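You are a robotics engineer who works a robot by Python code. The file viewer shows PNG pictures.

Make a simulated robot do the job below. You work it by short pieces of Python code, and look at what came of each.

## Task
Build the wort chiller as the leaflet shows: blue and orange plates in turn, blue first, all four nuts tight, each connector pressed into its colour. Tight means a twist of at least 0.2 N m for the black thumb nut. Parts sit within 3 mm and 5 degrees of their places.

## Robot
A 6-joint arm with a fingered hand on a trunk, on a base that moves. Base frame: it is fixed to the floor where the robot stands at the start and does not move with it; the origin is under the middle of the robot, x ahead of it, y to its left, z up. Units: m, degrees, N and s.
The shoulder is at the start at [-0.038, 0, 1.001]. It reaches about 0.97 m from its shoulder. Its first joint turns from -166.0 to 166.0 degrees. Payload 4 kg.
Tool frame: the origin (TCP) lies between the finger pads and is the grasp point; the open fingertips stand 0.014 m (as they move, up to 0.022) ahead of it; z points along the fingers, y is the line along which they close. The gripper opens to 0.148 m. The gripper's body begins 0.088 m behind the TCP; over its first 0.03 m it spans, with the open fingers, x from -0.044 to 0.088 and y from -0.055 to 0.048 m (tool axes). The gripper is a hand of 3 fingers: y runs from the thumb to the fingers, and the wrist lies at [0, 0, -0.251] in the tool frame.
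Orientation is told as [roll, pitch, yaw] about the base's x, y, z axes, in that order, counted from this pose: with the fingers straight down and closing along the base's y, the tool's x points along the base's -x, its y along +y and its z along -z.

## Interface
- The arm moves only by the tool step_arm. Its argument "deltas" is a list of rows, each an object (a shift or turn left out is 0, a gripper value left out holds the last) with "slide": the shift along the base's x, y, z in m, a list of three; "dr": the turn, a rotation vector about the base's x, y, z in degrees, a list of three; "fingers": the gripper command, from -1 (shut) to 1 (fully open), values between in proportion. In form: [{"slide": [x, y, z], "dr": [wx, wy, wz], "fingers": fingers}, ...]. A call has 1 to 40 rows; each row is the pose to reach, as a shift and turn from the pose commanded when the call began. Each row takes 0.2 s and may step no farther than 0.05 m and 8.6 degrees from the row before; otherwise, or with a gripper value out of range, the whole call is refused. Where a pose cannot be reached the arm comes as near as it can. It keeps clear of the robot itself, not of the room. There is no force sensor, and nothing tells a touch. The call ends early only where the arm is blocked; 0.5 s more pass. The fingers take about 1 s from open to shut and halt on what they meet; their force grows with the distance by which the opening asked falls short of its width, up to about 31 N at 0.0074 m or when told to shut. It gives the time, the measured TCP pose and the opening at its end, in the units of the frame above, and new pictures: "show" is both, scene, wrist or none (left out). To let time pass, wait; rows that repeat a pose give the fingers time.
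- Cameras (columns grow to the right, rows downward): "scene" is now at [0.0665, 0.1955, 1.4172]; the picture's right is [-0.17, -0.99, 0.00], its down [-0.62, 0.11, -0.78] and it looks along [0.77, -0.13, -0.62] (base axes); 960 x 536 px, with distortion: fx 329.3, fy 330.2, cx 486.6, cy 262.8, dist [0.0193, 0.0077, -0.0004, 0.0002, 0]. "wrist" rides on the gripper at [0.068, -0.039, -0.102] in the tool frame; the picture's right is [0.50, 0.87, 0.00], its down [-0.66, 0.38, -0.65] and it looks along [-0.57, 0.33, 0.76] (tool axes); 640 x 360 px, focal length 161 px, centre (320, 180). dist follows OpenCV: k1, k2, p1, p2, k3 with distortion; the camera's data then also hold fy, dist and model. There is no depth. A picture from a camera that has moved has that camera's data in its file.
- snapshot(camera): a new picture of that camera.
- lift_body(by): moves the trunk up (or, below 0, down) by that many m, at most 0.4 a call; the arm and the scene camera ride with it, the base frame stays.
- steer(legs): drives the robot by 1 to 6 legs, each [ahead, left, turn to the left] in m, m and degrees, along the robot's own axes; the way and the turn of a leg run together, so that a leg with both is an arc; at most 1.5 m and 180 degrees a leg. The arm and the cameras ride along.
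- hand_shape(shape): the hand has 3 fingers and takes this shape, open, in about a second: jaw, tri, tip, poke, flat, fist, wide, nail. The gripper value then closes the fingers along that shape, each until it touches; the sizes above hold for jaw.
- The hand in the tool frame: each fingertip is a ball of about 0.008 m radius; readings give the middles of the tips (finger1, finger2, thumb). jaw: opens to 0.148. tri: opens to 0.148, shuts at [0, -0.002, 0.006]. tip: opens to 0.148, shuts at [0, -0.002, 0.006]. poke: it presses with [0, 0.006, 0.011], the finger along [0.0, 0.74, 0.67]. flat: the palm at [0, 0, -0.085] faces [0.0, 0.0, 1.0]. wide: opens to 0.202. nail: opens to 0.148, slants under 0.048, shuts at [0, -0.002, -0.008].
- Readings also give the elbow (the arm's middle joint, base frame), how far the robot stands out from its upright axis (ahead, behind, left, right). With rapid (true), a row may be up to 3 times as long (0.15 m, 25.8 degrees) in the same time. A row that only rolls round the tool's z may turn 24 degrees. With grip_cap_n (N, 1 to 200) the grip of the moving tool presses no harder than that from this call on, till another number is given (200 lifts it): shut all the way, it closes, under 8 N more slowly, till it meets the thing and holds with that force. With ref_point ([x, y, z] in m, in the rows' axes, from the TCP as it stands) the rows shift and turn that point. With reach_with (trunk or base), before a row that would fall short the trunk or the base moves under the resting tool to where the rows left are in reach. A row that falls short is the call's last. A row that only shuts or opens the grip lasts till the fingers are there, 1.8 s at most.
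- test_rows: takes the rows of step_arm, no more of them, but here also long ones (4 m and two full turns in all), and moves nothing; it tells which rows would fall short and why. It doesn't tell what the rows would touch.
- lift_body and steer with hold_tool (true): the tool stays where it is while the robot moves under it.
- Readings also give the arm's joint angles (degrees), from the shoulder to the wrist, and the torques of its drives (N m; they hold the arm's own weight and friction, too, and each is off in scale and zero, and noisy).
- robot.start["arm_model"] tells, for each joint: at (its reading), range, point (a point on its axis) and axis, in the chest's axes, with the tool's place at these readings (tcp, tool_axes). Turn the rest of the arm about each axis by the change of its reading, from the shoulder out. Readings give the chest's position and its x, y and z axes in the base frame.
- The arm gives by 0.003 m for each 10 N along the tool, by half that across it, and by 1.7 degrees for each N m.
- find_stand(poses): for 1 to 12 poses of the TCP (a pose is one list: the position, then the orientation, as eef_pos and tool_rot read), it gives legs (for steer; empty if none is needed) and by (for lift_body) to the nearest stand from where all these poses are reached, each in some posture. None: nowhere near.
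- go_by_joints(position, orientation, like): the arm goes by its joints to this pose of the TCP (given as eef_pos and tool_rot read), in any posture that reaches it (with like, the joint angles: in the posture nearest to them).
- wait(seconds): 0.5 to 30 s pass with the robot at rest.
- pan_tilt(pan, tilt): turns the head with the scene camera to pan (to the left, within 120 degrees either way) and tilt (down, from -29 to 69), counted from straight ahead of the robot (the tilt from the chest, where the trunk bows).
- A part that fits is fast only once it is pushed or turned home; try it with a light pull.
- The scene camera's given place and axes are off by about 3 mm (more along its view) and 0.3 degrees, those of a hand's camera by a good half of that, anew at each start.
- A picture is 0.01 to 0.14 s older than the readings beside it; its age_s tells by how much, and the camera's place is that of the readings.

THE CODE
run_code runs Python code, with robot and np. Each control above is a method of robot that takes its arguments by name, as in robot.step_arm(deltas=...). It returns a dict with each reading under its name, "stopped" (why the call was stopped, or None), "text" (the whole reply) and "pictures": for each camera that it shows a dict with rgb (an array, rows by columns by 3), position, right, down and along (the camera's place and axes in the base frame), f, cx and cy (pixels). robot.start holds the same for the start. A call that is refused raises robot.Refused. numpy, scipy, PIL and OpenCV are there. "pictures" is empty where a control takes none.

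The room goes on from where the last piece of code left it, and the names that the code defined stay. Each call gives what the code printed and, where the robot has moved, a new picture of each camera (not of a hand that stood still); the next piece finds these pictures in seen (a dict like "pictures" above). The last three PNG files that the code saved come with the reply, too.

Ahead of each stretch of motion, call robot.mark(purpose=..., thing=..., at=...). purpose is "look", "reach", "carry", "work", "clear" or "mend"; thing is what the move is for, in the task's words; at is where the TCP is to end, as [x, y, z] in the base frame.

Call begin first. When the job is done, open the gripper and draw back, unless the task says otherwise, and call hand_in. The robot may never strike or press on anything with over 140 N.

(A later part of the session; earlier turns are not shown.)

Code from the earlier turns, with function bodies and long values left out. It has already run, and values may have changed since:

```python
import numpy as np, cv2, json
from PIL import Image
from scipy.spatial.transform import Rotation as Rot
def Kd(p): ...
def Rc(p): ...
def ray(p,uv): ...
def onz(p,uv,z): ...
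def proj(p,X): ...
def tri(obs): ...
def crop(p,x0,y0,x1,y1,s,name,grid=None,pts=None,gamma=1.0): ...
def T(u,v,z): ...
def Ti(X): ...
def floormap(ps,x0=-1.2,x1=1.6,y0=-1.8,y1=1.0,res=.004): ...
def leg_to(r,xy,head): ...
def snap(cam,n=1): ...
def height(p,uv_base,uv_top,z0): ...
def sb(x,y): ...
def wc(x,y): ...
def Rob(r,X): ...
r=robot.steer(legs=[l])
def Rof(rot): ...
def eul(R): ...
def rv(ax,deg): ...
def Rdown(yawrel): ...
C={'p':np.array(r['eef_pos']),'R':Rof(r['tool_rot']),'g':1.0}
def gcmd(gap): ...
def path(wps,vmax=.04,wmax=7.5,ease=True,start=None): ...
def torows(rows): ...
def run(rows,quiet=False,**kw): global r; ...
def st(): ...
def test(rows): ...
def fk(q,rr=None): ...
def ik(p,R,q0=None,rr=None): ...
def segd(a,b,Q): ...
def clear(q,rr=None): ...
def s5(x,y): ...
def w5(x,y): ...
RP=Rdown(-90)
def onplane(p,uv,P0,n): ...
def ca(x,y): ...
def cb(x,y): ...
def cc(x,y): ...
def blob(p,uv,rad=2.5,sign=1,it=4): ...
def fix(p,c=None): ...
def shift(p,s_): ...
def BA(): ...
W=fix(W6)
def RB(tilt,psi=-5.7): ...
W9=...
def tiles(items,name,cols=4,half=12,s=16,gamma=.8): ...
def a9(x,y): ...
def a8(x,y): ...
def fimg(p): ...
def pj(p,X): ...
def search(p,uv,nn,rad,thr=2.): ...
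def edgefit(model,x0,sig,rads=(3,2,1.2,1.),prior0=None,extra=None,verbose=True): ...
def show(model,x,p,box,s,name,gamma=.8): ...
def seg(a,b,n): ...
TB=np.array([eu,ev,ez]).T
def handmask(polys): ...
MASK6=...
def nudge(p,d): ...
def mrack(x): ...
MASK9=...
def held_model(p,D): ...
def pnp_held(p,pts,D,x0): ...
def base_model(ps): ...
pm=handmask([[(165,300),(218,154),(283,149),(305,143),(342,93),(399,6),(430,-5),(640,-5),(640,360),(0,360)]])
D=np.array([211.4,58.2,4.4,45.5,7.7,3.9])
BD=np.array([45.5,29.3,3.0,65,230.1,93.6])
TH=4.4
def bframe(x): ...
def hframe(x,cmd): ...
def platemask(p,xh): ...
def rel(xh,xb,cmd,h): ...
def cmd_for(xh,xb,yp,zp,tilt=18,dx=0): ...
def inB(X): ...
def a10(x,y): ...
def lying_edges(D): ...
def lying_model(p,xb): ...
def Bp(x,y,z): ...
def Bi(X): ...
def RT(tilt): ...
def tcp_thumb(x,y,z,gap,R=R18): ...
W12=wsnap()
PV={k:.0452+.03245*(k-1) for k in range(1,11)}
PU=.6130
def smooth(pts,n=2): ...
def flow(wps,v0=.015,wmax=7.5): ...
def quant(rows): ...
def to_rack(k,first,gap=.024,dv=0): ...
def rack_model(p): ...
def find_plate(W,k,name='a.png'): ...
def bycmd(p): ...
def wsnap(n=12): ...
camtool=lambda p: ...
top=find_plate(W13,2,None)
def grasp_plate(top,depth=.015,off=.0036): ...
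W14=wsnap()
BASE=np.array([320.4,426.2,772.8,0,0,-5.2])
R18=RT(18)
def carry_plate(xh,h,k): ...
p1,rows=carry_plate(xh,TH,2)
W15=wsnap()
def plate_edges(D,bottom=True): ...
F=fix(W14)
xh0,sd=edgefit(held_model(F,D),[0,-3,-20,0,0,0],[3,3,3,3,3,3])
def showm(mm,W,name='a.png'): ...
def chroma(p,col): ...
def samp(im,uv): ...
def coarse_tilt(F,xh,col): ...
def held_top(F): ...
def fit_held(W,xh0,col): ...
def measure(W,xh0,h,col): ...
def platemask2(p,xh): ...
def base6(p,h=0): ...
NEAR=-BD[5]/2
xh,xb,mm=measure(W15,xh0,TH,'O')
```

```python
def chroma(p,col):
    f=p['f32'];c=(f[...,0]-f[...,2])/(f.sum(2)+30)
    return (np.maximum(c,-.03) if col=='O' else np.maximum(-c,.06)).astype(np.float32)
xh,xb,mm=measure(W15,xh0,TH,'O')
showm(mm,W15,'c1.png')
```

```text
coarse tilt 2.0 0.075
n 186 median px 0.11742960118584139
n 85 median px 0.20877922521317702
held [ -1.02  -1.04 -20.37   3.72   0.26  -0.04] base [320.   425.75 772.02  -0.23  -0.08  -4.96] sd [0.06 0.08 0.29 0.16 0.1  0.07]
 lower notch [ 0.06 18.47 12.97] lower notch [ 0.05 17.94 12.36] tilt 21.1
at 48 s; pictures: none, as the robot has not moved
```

View /workdir/runs/start0/c1.png

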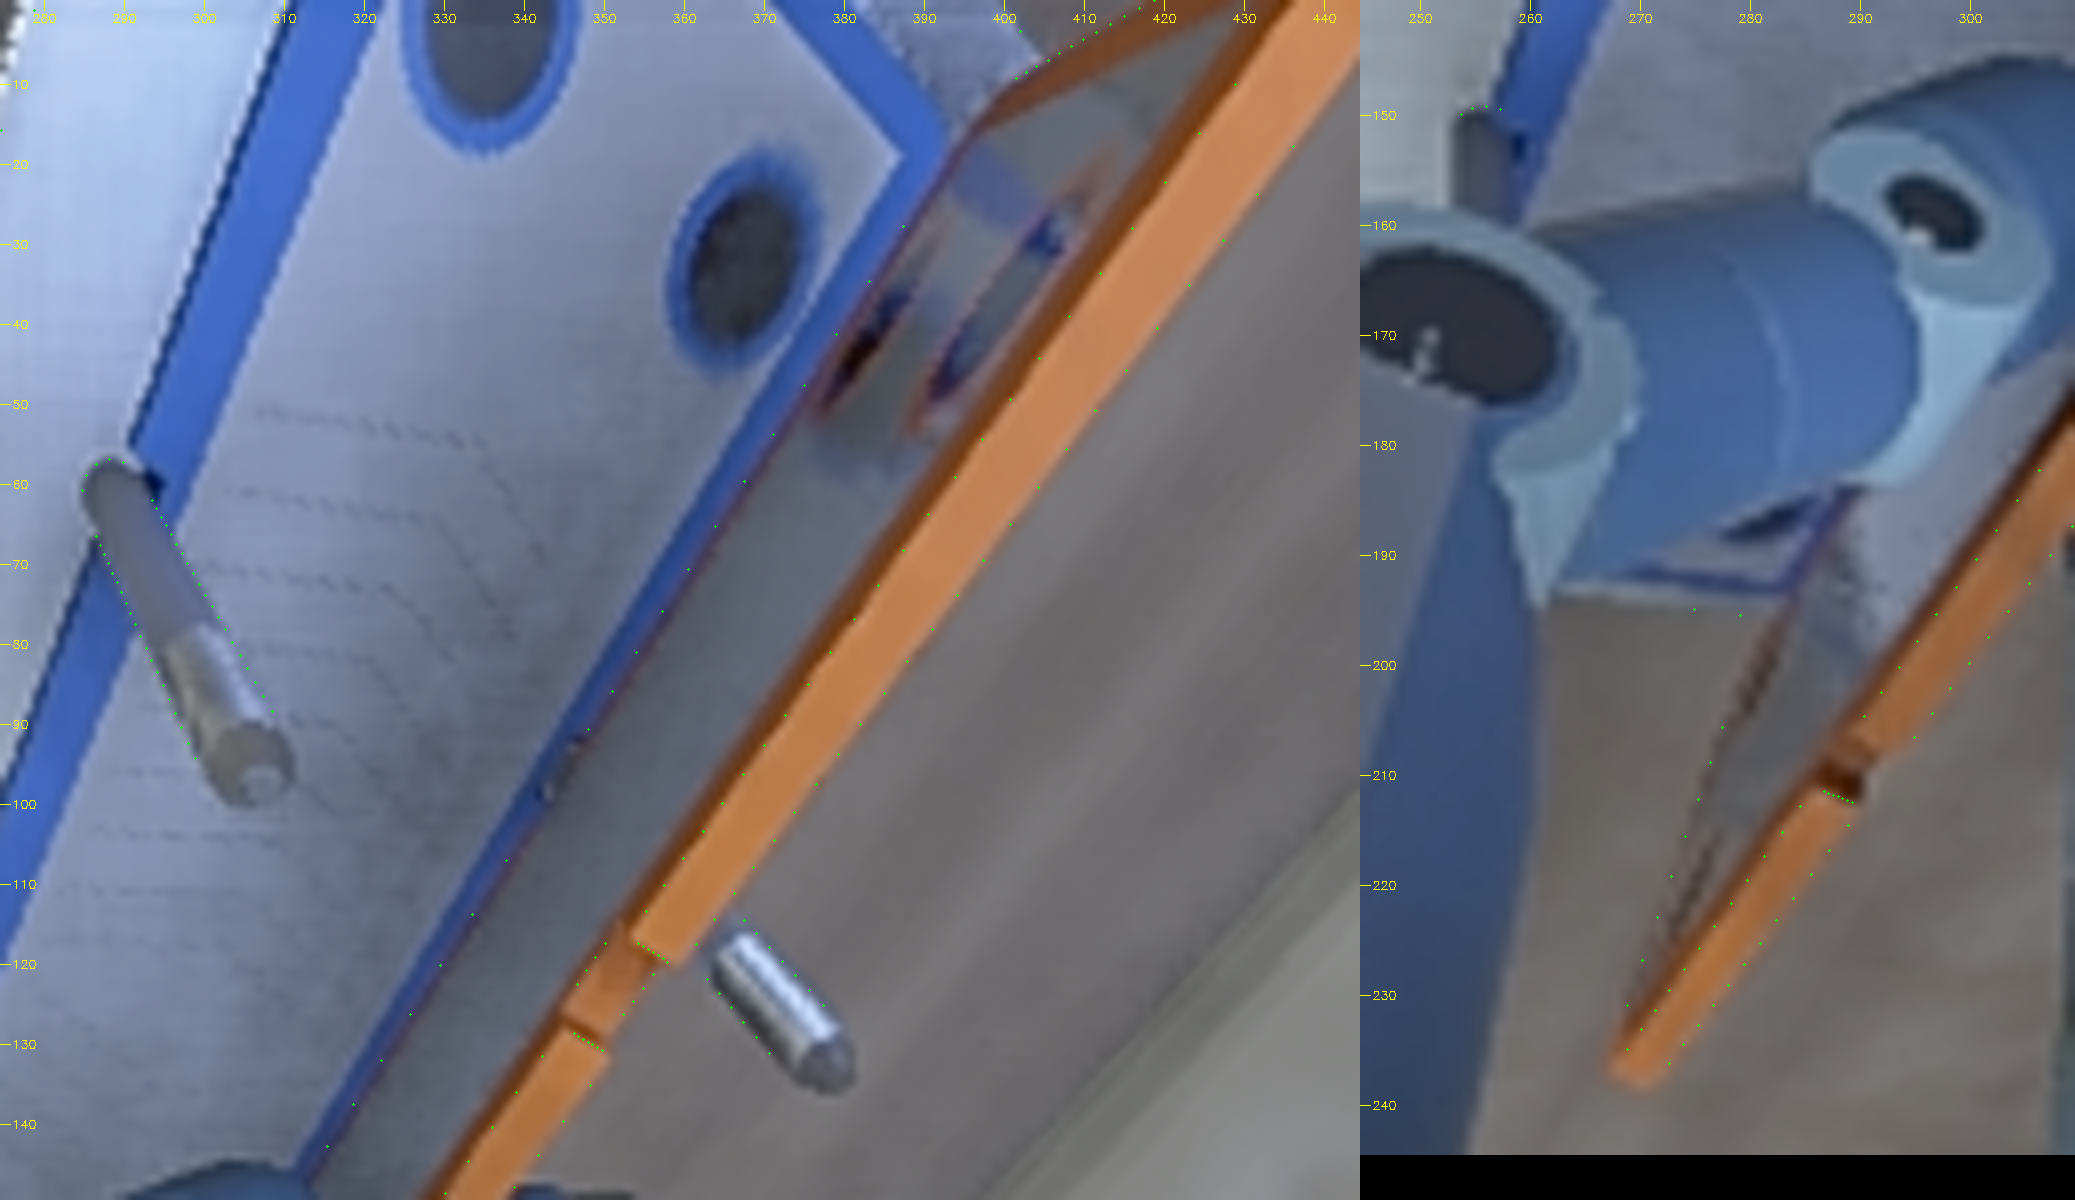

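```python
def laydown(xh,xb,h,yp=22.5,zp=.2,thing='plate'):
    cb_,Rb=bframe(xb)
    tilt=18+float(np.clip(xh[3],-4,6))
    p2,R2=cmd_for(xh,xb,yp,h+zp,tilt)
    pm_,_=cmd_for(xh,xb,yp-1.5,h+4,tilt)
    rows=[(pm_,R2,-1.),(p2,R2,-1.),(p2,R2,-1.),(p2,R2,gcmd(.016))]
    x0=(Rb.T@(p2-cb_))[0]
    def th(y,z,gap): return (cb_+Rb@np.array([x0,y*1e-3,(z+h)*1e-3])-R2@np.array([0,-(gap/2+.008),.006]),R2,gcmd(gap))
    ze=max(9,11-h)
    rows+=[th(-10,35,.022),th(-20,29,.028),th(-28,21,.034),th(-34,14,.04),th(-40,ze,.044)]
    print([Bi(x[0]).round(1).tolist() for x in rows])
    robot.mark(purpose="carry",thing=thing,at=list(rows[-1][0]))
    run(rows)
def check_lying(W,n,name='a.png'):
    F=fix(W);F['mask']=MASK6;ml=lying_model(F,BASE)
    x0=np.array([0,0,(n-.5)*TH,0,0,0.])
    x,sd=edgefit(ml,x0,[1,1,1.5,1,.3,.5],rads=(2,1.2,1));print('lying',x.round(2))
    show(ml,x0,W,(230,0,470,240),5,name)
laydown(xh,xb,TH,thing='orange plate')
W16=wsnap();check_lying(W16,2)
```

```text
[[0.5, 6.7, 55.1], [0.5, 8.2, 51.3], [0.5, 8.2, 51.3], [0.5, 8.2, 51.3], [0.4, 5.9, 50.2], [0.5, -1.2, 45.1], [0.5, -6.4, 38.1], [0.5, -9.6, 32.0], [0.5, -13.7, 27.7]]
t 51.2 uvz [0.3191 0.4134 0.8002] err mm [-0.6  0.9 -0.3] deg [-0.1  0.  -0.1] gap 0.0438 
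  J [-12.8, 62.7, 0.0, 66.7, -14.2, 28.9, 29.0] tq [-0.71, -18.06, -0.31, -6.2, 0.0, -0.25, -0.15] 
  tips [[0.0255, 0.0149, 0.0057], [-0.0259, 0.0147, 0.0059], [0.0002, -0.0303, 0.0062]]
n 94 median px 0.12519956578259925
lying [-0.26  0.42  6.66  0.27 -0.08 -0.11]
at 51 s; pictures: scene, wrist, a.png
```

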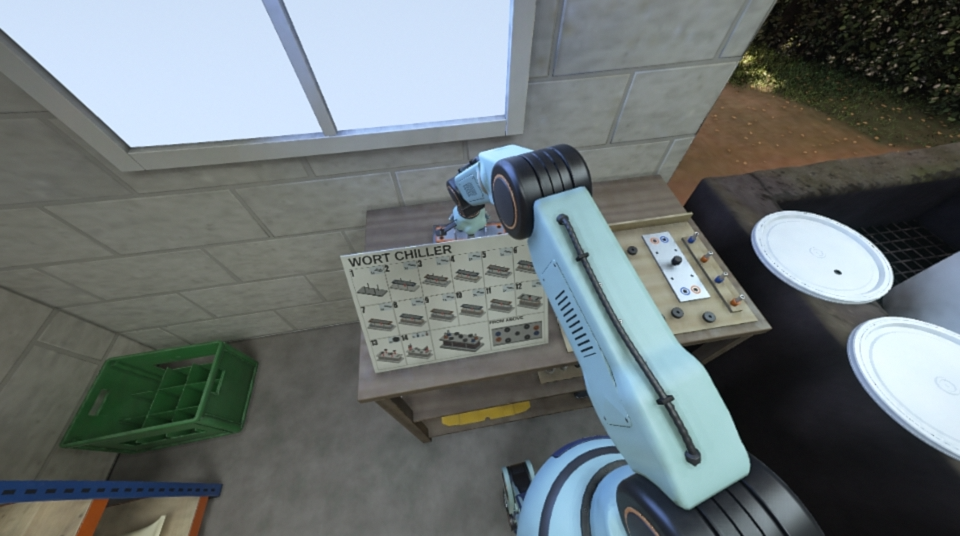

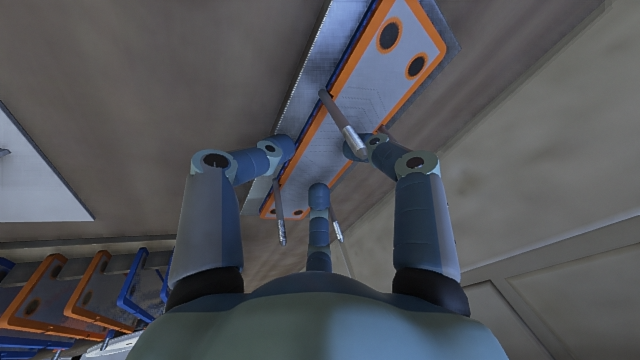

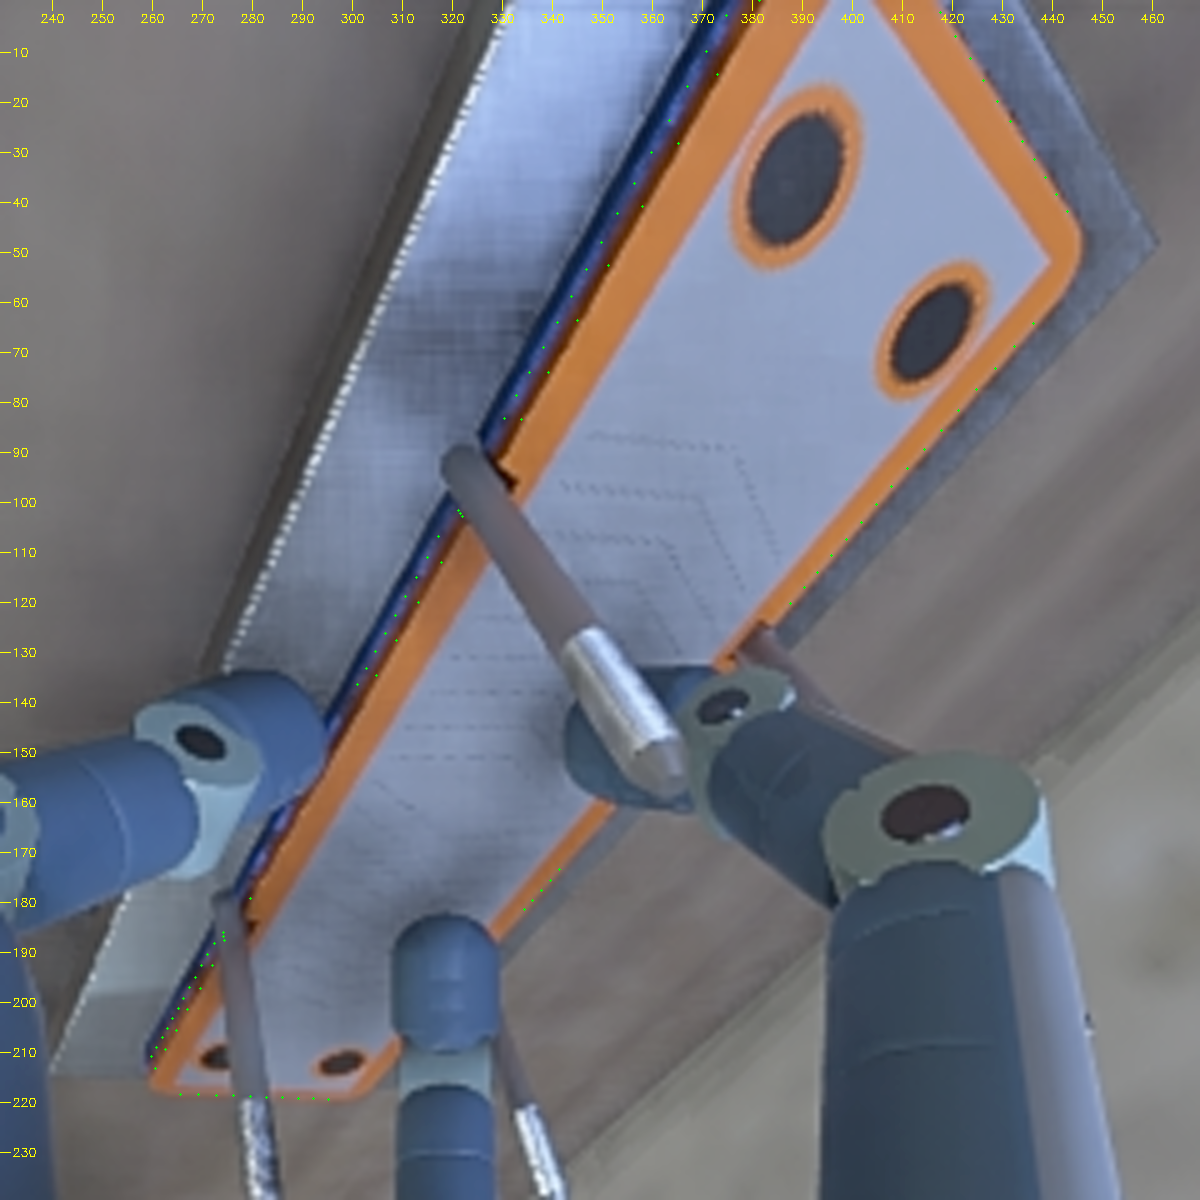

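```python
def leave():
    b=Bi(C['p']);return [(Bp(b[0],b[1]+4,108),R18,C['g'],.035,.02)]
def fetch(k,col,tight=False):
    global W,top,xh0
    gap=.018 if tight else .024
    ph,rows=to_rack(k,leave(),gap=gap)
    robot.mark(purpose="reach",thing=("blue" if col=='B' else "orange")+" plate",at=list(ph-[0,0,.032]))
    run(rows,quiet=True)
    W=wsnap(8);top=find_plate(W,k,'rack.png')
    assert abs(top[1]-PV[k])<.004 and abs(top[0]-PU)<.003 and abs(top[2]-.823)<.003
fetch(4,'B',True);st()
```

```text
n 138 median px 0.32151576279053806
plate 4 [614.17 144.16 794.12   1.67  -0.11   0.39] top [0.6141 0.1433 0.8232] cam [-0.9 -2.5 -1.8]
t 54.8 uvz [0.6129 0.1452 0.8423] err mm [-0.1 -1.5 -3.7] deg [ 0.2  0.3 -0.2] gap 0.0178 
  J [20.4, 38.2, 0.0, 113.8, 5.8, 22.8, -25.8] tq [-0.11, -12.81, -0.34, -4.03, -0.06, 0.02, -0.06] 
  tips [[0.015, 0.0089, 0.0042], [-0.0134, 0.0081, 0.0063], [0.0003, -0.0169, 0.0063]]
at 55 s; pictures: scene, wrist, rack.png
```

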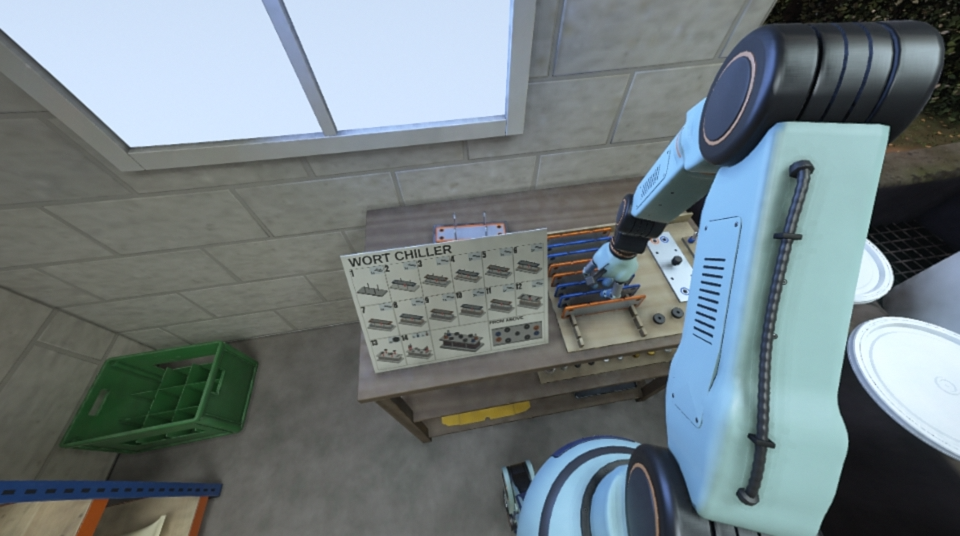

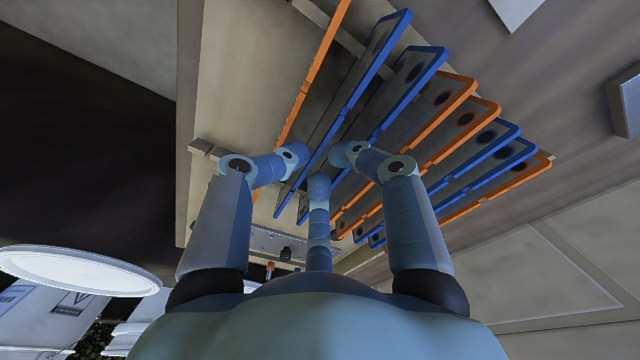

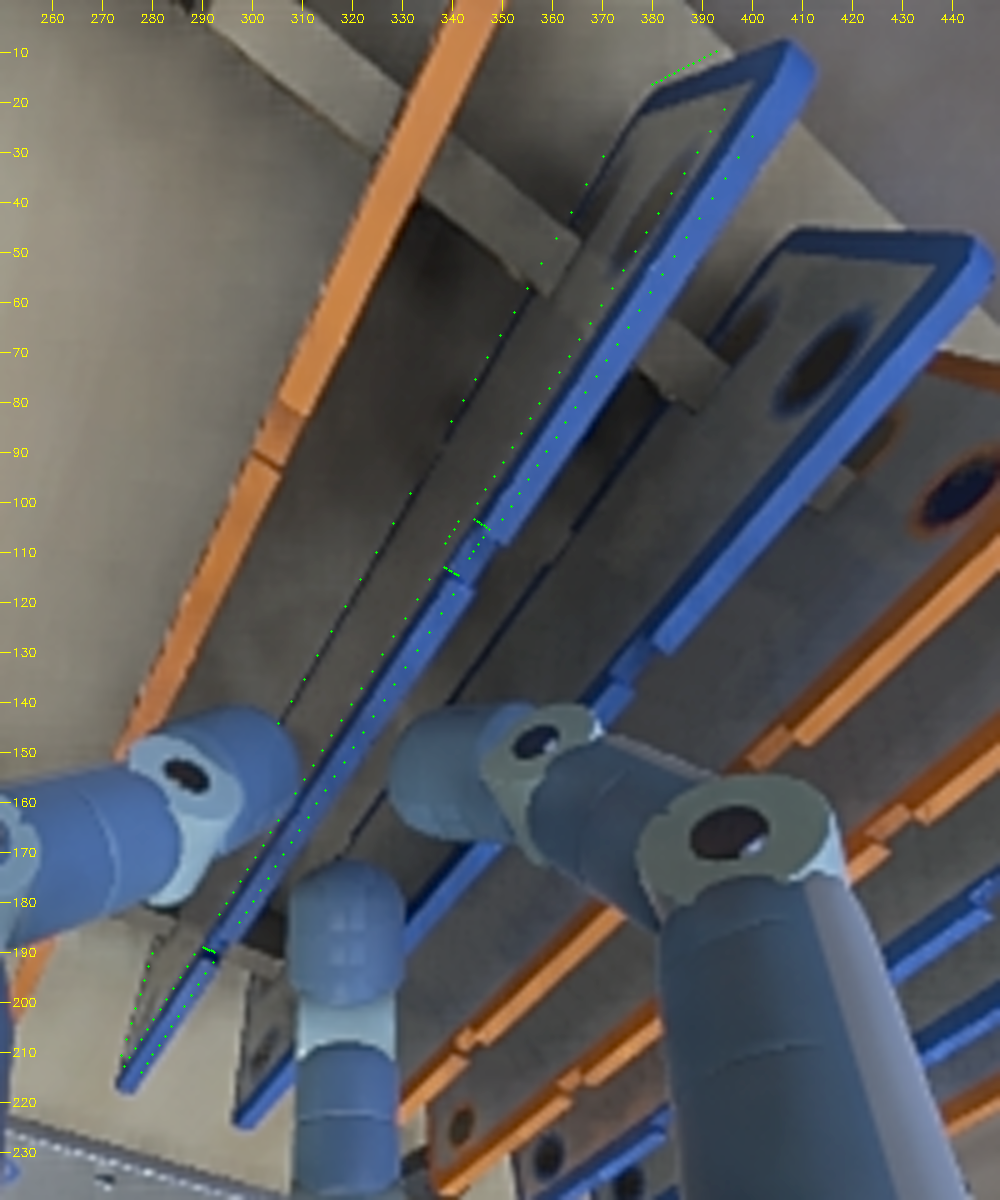

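```python
def gradscore(model,x):
    tot=[];
    for p,P,Tn,w in model(x):
        uv=pj(p,P);d=pj(p,P+1e-4*Tn)-uv;d/=np.linalg.norm(d,axis=1)[:,None];nn=np.c_[-d[:,1],d[:,0]]
        im=fimg(p);gm=np.linalg.norm(samp(im,uv+.6*nn)-samp(im,uv-.6*nn),axis=1)
        okk=(uv[:,0]>1)&(uv[:,0]<638)&(uv[:,1]>1)&(uv[:,1]<358)
        if 'mask' in p: okk&=p['mask'][np.clip(uv[:,1].round().astype(int),0,359),np.clip(uv[:,0].round().astype(int),0,639)]==0
        tot.append(np.sqrt(gm[okk]))
    return np.concatenate(tot).mean()
import itertools
def coarse(model,x0,spans):
    idx=list(spans);best=(-1,None)
    for ds in itertools.product(*[spans[i] for i in idx]):
        x=np.array(x0,float);x[idx]+=ds;sc=gradscore(model,x)
        if sc>best[0]: best=(sc,x)
    return best[1]
def find_plate(W,k,name='a.png'):
    F=fix(W);F['mask']=MASK6;m=rack_model(F)
    x0=coarse(m,[613.6,PV[k]*1e3,794,0,0,0],{0:np.arange(-2,2.1,1),1:np.arange(-4,4.1,.5),2:np.arange(-4,4.1,1)})
    x,sd=edgefit(m,x0,[2,2,1.5,1,.3,.5],rads=(1.5,1.2,1))
    c=T(*(x[:3]*1e-3));top=Ti(c+TB@Rot.from_rotvec(np.radians(x[3:])).as_matrix()@[0,0,D[1]/2e3])
    print('plate',k,x.round(2),'top',top,'cam',camtool(W))
    if name: show(m,x,W,(250,0,450,240),4,name)
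    return top
top=find_plate(W,4,'r1.png')
print(r['chest position'],r['trunk travel left (down, up)'])
```

```text
n 195 median px 0.12105332390521878
plate 4 [614.52 144.52 796.92  -0.44  -0.29  -0.07] top [0.6144 0.1448 0.826 ] cam [-0.9 -2.5 -1.8]
[0.54, -0.6247, 1.1564] [-0.3, 0.017]
at 55 s; pictures: r1.png
```

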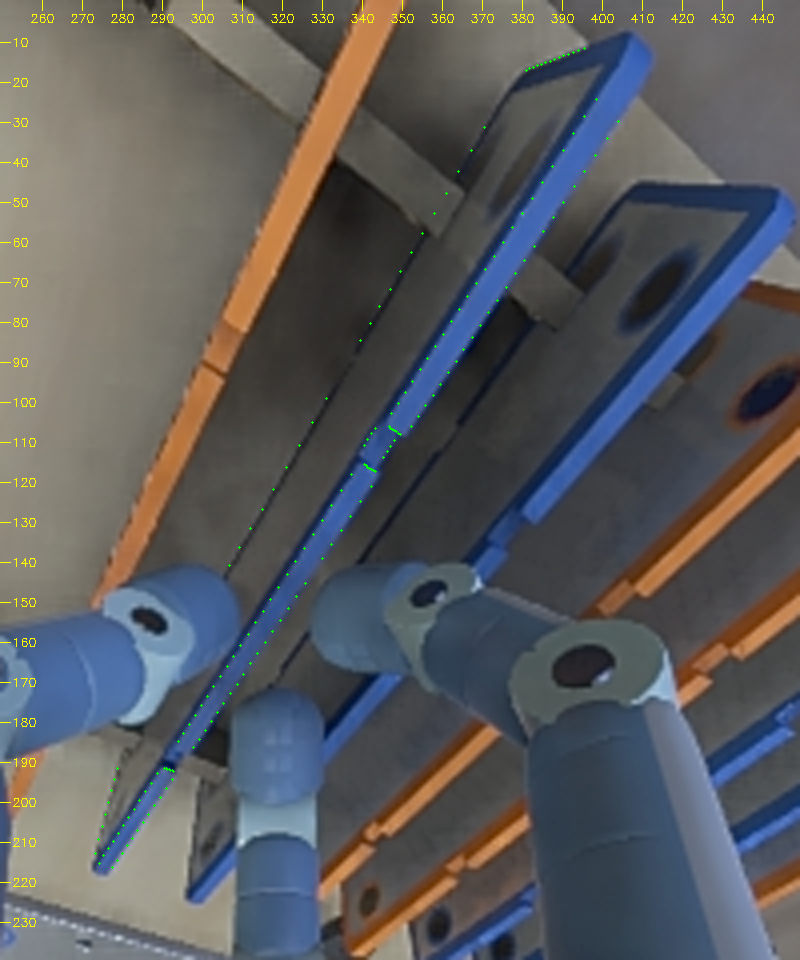

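View /workdir/runs/start0/r1.png

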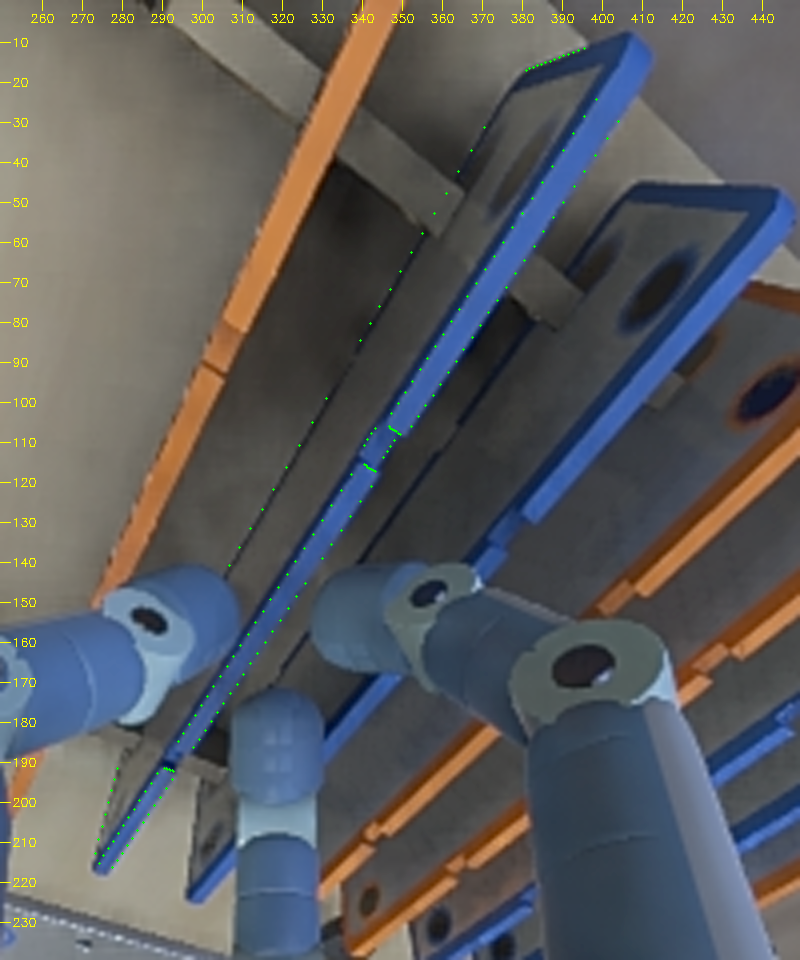

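```python
def take(k,col,n,tight=False):
    global W,xh0,xh,xb,mm
    nm=("blue" if col=='B' else "orange")+" plate"
    t_=(top+np.array([.6136,PV[k]-.0003,.823]))/2
    robot.mark(purpose="reach",thing=nm,at=list(T(t_[0],t_[1]+.004,t_[2]-.008)))
    grasp_plate(t_,depth=.011 if tight else .015,off=.0044 if tight else .0036)
    W=wsnap(6);F=fix(W);F['mask']=MASK9;mh=held_model(F,D)
    x0=coarse(mh,[0,-3,-24 if tight else -20,0,0,0],{0:np.arange(-2,2.1,1),1:np.arange(-3,3.1,.5),2:np.arange(-4,4.1,1)})
    xh0,sd=edgefit(mh,x0,[2,2,2,2,1,1],rads=(1.5,1.2,1));print('at rack',xh0.round(2))
    assert r['finger_gap']>.0008 and abs(xh0[0])<4
    x_=xh0.copy();x_[3]=0;x_[1]=-2.5
    p1,rows=carry_plate(x_,(n-1)*TH,k)
    robot.mark(purpose="carry",thing=nm,at=list(p1))
    run(rows)
    W=wsnap(12);xh,xb,mm=measure(W,xh0,(n-1)*TH,col);showm(mm,W,'m.png')
def fit_held(W,xh0,col):
    F=fix(W);F['mask']=MASK9;mt=held_top(F)
    x=coarse(mt,xh0,{0:np.arange(-1.5,1.6,.75),1:np.arange(-3,3.1,.5),2:np.arange(-2,2.1,1),5:np.arange(-2,2.1,1)})
    x,_=edgefit(mt,x,[2,2,2,1,2,2],rads=(2,1.2),verbose=False)
    x=coarse_tilt(F,x,col)
    mh=held_model(F,D);x,sd=edgefit(mh,x,[2,2,2,1,2,2],rads=(1.5,1,1))
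    return F,mh,x
def measure(W,xh0,h,col):
    F,mh,xh=fit_held(W,xh0,col)
    B=dict(F);B['mask']=platemask2(F,xh);mb=base6(B,h)
    x0=coarse(mb,BASE,{0:np.arange(-3,3.1,.75),1:np.arange(-3,3.1,.75),2:np.arange(-3,3.1,1.5)})
    xb,sb_=edgefit(mb,x0,[1.5,1.5,1.5,.2,.2,.25],rads=(1.5,1.2,1),prior0=BASE)
    print('held',xh.round(2),'base',xb.round(2),'sd',sb_.round(2),'cam',camtool(W))
    rel(xh,xb,W['cmd'],h)
    return xh,xb,(lambda x:mh(xh)+mb(xb))
take(4,'B',3,True)
```

```text
t 56.8 uvz [0.614  0.1471 0.8187] err mm [ 0.  -0.8 -0.8] deg [ 0.2  0.2 -0.2] gap 0.0041 
  J [20.5, 41.8, 0.0, 112.3, 6.3, 20.8, -26.3] tq [0.1, -13.94, -0.27, -3.35, 0.0, -0.09, -0.08] 
  tips [[0.007, 0.0043, 0.0066], [-0.0085, 0.0036, 0.0069], [0.0005, -0.0138, 0.0067]]
n 177 median px 0.09743464708692409
at rack [ -1.57  -4.32 -24.37   0.62   0.51   0.19]
t 61.2 uvz [0.3215 0.4288 0.8451] err mm [-0.6 -0.2  0.2] deg [0.  0.1 0. ] gap 0.0061 
  J [-12.5, 60.1, 0.0, 63.5, -12.3, 34.3, 26.7] tq [-0.48, -18.82, -0.31, -6.37, -0.06, -0.42, -0.12] 
  tips [[0.0056, 0.0025, 0.0056], [-0.0055, 0.0036, 0.0052], [-0.0003, -0.0137, 0.0055]]
coarse tilt -0.5 0.094
n 178 median px 0.11516159191097437
n 81 median px 0.17519028752751042
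held [ -1.27  -3.89 -23.86   0.5    0.57   0.76] base [320.03 424.32 773.37  -0.28  -0.13  -5.52] sd [0.13 0.07 0.44 0.17 0.14 0.07] cam [-0.3  1.4  1.2]
 lower notch [ 0.44 14.88 10.62] lower notch [ 0.43 16.28 10.62] tilt 18.8
at 61 s; pictures: scene, wrist
```

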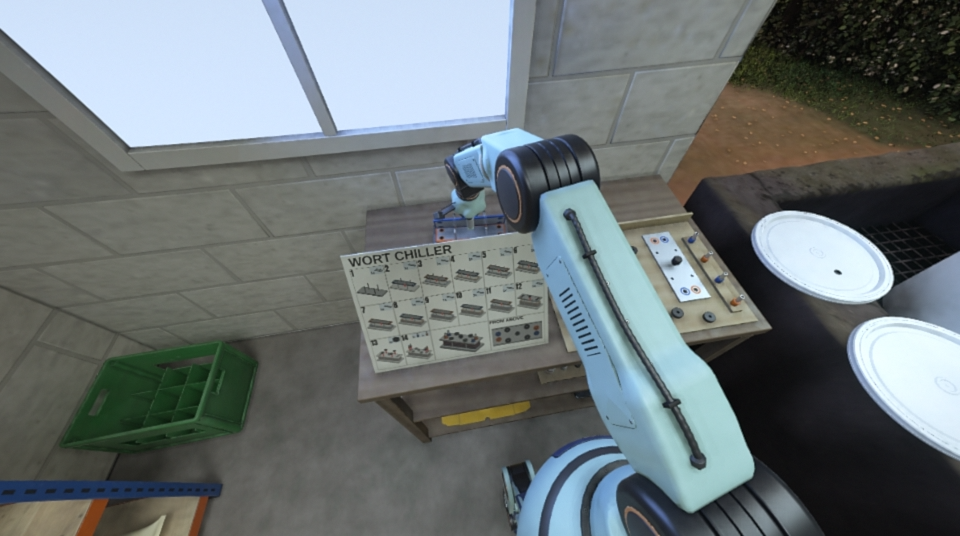

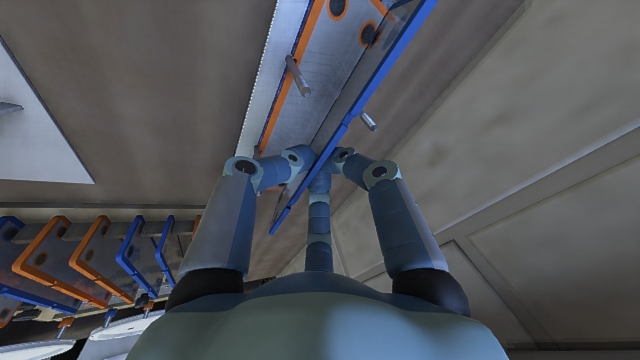

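View /workdir/runs/start0/m.png

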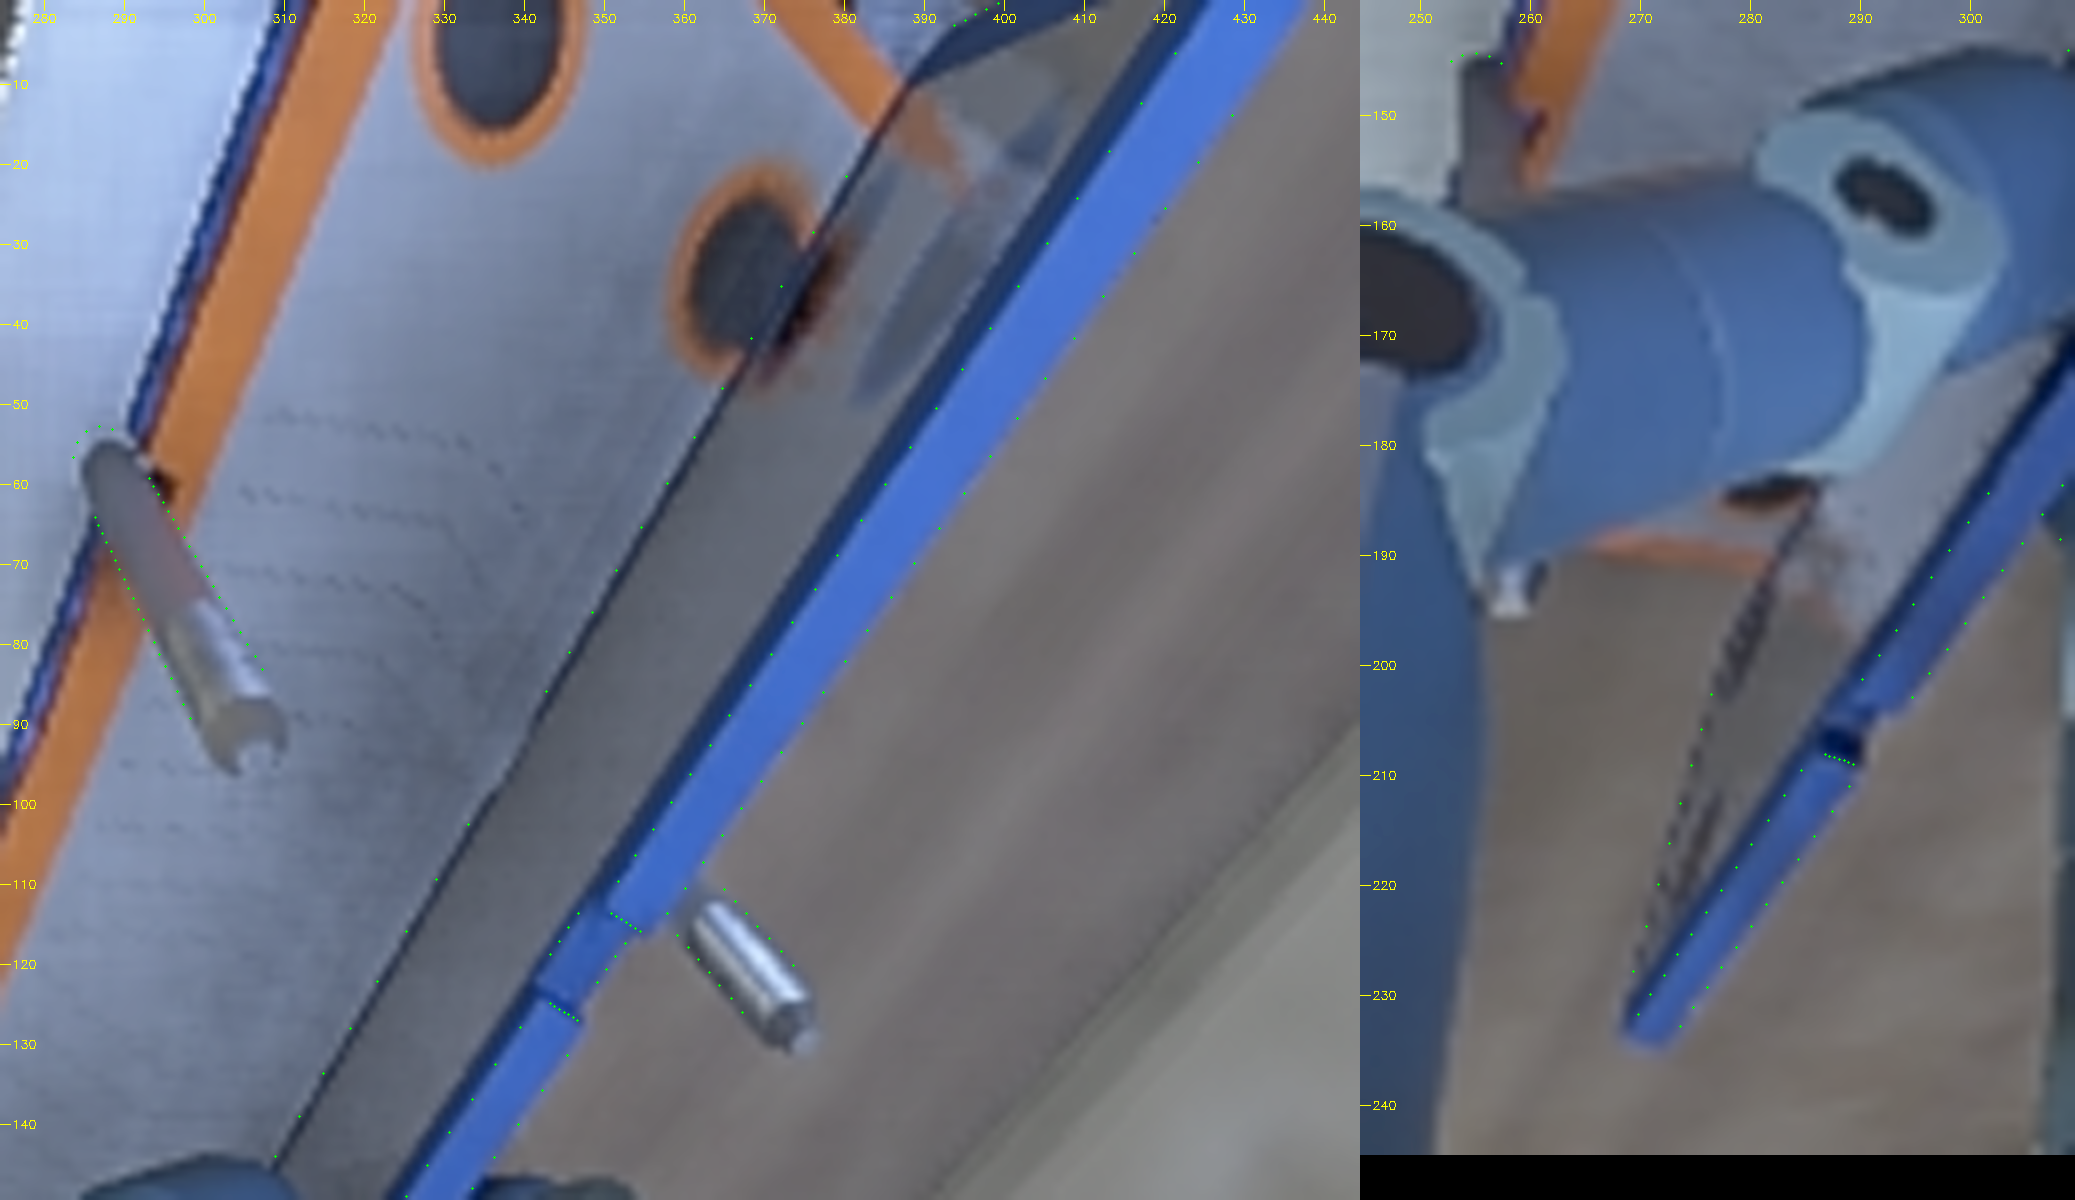

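```python
def base_pts(cam,h,NEAR,H,rt):
    a,b,rr,_,BL,BW=BD;E=[]
    for sx in(-1,1):
        for sy in(-1,1):
            o=np.array([sx*a,sy*b,0]);d=cam-o;d[2]=0;dist=np.linalg.norm(d);d/=dist;n=np.array([-d[1],d[0],0]);k=rr/dist
            for sg in(-1,1):
                w=rr*(k*d+sg*n*np.sqrt(1-k*k));E.append(seg(o+w+[0,0,h+2],o+w+[0,0,59],20))
            an=np.radians([-50,-25,0,25,50]);cs,sn=np.cos(an)[:,None],np.sin(an)[:,None]
            if sy<0 and h<5: E.append((o+rr*(cs*d+sn*n),-sn*d+cs*n))
            an=np.radians(np.arange(0,360,40));cs,sn=np.cos(an)[:,None],np.sin(an)[:,None]
            E.append((o+[0,0,H]+rt*(cs*d+sn*n),-sn*d+cs*n))
    if h==0: E+=[seg((-BL/2+2,BW/2,0),(BL/2-2,BW/2,0),30)]
    E+=[seg((-BL/2+2,NEAR,0),(BL/2-2,NEAR,0),20),seg((BL/2,-BW/2+2,0),(BL/2,BW/2-2,0),14),seg((-BL/2,-BW/2+2,0),(-BL/2,BW/2-2,0),20)]
    return np.vstack([e[0] for e in E])*1e-3,np.vstack([e[1] for e in E])
def base6(p,h=0):
    def m(x):
        c,R=bframe(x);P,Tn=base_pts(R.T@(p['position']-c)*1e3,h,*(x[6:] if len(x)>6 else BX))
        return [(p,c+P@R.T,Tn@R.T,1)]
    return m
for Wx,h,mk in ((bycmd(W9),0,pm),(bycmd(W12),4.4,MASK6),(W15,4.4,None),(W,8.8,None)):
    F=fix(Wx);F['mask']=mk if mk is not None else platemask2(F,xh if h>5 else np.array([-1.02,-1.04,-20.37,3.72,.26,-.04]));mb=base6(F,h)
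    x0=coarse(mb,np.r_[BASE,-46.8,65,1.5],{0:np.arange(-2,2.1,1),1:np.arange(-2,2.1,1),2:np.arange(-1.5,1.6,1.5)})
    x,sd=edgefit(mb,x0,[1.5,1.5,1.5,.2,.2,.25,1,2,.3],rads=(2,1.5,1.2,1));print(x.round(2),sd.round(2))
show(mb,x,W,(235,0,400,200),7,'a.png');
```

```text
n 162 median px 0.11552794248114903
[320.26 425.73 773.39   0.05  -0.06  -5.09 -48.18  62.6    1.85] [0.06 0.09 0.26 0.13 0.08 0.04 0.11 0.49 0.12]
n 109 median px 0.17034915889025462
[320.09 425.72 772.64  -0.02  -0.1   -5.01 -46.79  65.32   1.64] [0.04 0.1  0.24 0.08 0.05 0.03 0.13 0.22 0.03]
n 100 median px 0.12835212610488914
[319.99 425.51 772.52  -0.14  -0.11  -5.14 -47.96  66.79   1.33] [0.07 0.14 0.29 0.1  0.07 0.07 0.13 0.31 0.05]
n 85 median px 0.13934704830723604
[320.58 425.1  770.88   0.07  -0.11  -5.56 -47.27  64.49   1.5 ] [0.19 0.25 1.2  0.15 0.14 0.07 0.27 1.2  0.07]
at 61 s; pictures: a.png
```

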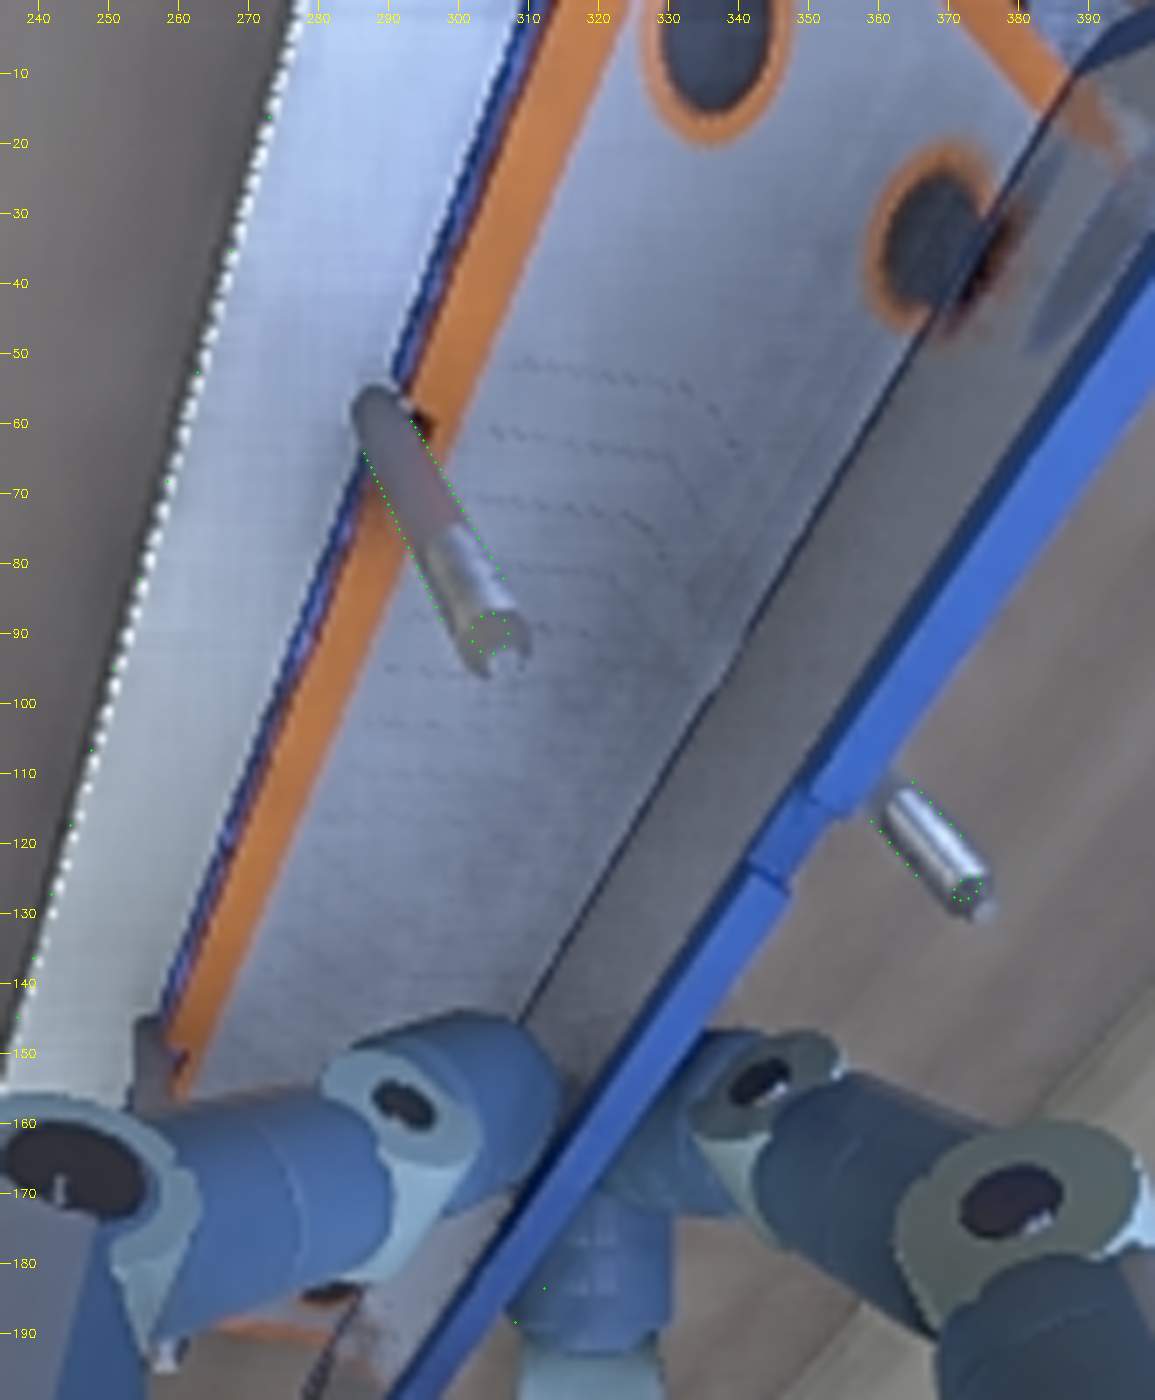

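```python
BASE=np.array([320.1,425.65,772.7,0,-.08,-5.1]);CB,RBB=bframe(BASE);R18=RT(18)
F=fix(W)
for H in (65,66,67,68): print(H,pj(F,[Bp(-45.5,-29.3,H),Bp(-45.5,29.3,H)]).round(1).tolist())
print(pj(F,[Bp(-45.5,-29.3,0),Bp(45.5,-29.3,0)]).round(1))
BX=np.array([-48.0,66.5,1.55])
def base_pts(cam,h,NEAR,H,rt,_b=base_pts):
    P,Tn=_b(cam,h,NEAR,H,rt);a,b,rr=BD[:3]
    if 5<=h<30:
        for sx in(-1,1):
            o=np.array([sx*a,-b,0]);d=cam-o;d[2]=0;d/=np.linalg.norm(d);n=np.array([-d[1],d[0],0])
            an=np.radians([-50,-25,0,25,50]);cs,sn=np.cos(an)[:,None],np.sin(an)[:,None]
            P=np.vstack([P,(o+rr*(cs*d+sn*n))*1e-3]);Tn=np.vstack([Tn,-sn*d+cs*n])
    return P,Tn
def measure(W,xh0,h,col):
    F,mh,xh=fit_held(W,xh0,col)
    B=dict(F);B['mask']=platemask2(F,xh);mb=base6(B,h)
    xb,sb_=edgefit(mb,BASE,[.7,.7,.7,.15,.15,.15],rads=(2,1.5,1.2,1),prior0=BASE)
    print('held',xh.round(2),'base',(xb-BASE).round(2),'sd',sb_.round(2),'cam',camtool(W))
    rel(xh,xb,W['cmd'],h)
    return xh,xb,(lambda x:mh(xh)+mb(xb))
def showm(mm,W,name='a.png'):
    a=show(mm,None,W,(275,0,445,150),7,None);b=show(mm,None,W,(235,140,310,245),7,None)
    o=np.zeros((1050,1190+525,3),np.uint8);o[:,:1190]=a;o[:735,1190:]=b;Image.fromarray(o).save(name)
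xh,xb,mm=measure(W,xh0,2*TH,'B');showm(mm,W,'m.png')
```

```text
65 [[306.0, 91.5], [375.0, 127.4]]
66 [[306.4, 92.3], [375.6, 128.1]]
67 [[306.8, 93.1], [376.3, 128.9]]
68 [[307.2, 93.8], [376.9, 129.6]]
[[288.5  58.2]
 [256.6 146.7]]
coarse tilt -0.5 0.094
n 178 median px 0.11516159191097437
n 95 median px 0.11495975449463029
held [ -1.27  -3.89 -23.86   0.5    0.57   0.76] base [ 0.75 -0.01 -0.25  0.   -0.02 -0.3 ] sd [0.08 0.07 0.2  0.1  0.08 0.06] cam [-0.3  1.4  1.2]
 lower notch [-0.23 13.68 11.44] lower notch [-0.24 14.89 11.48] tilt 18.5
at 61 s; pictures: m.png
```

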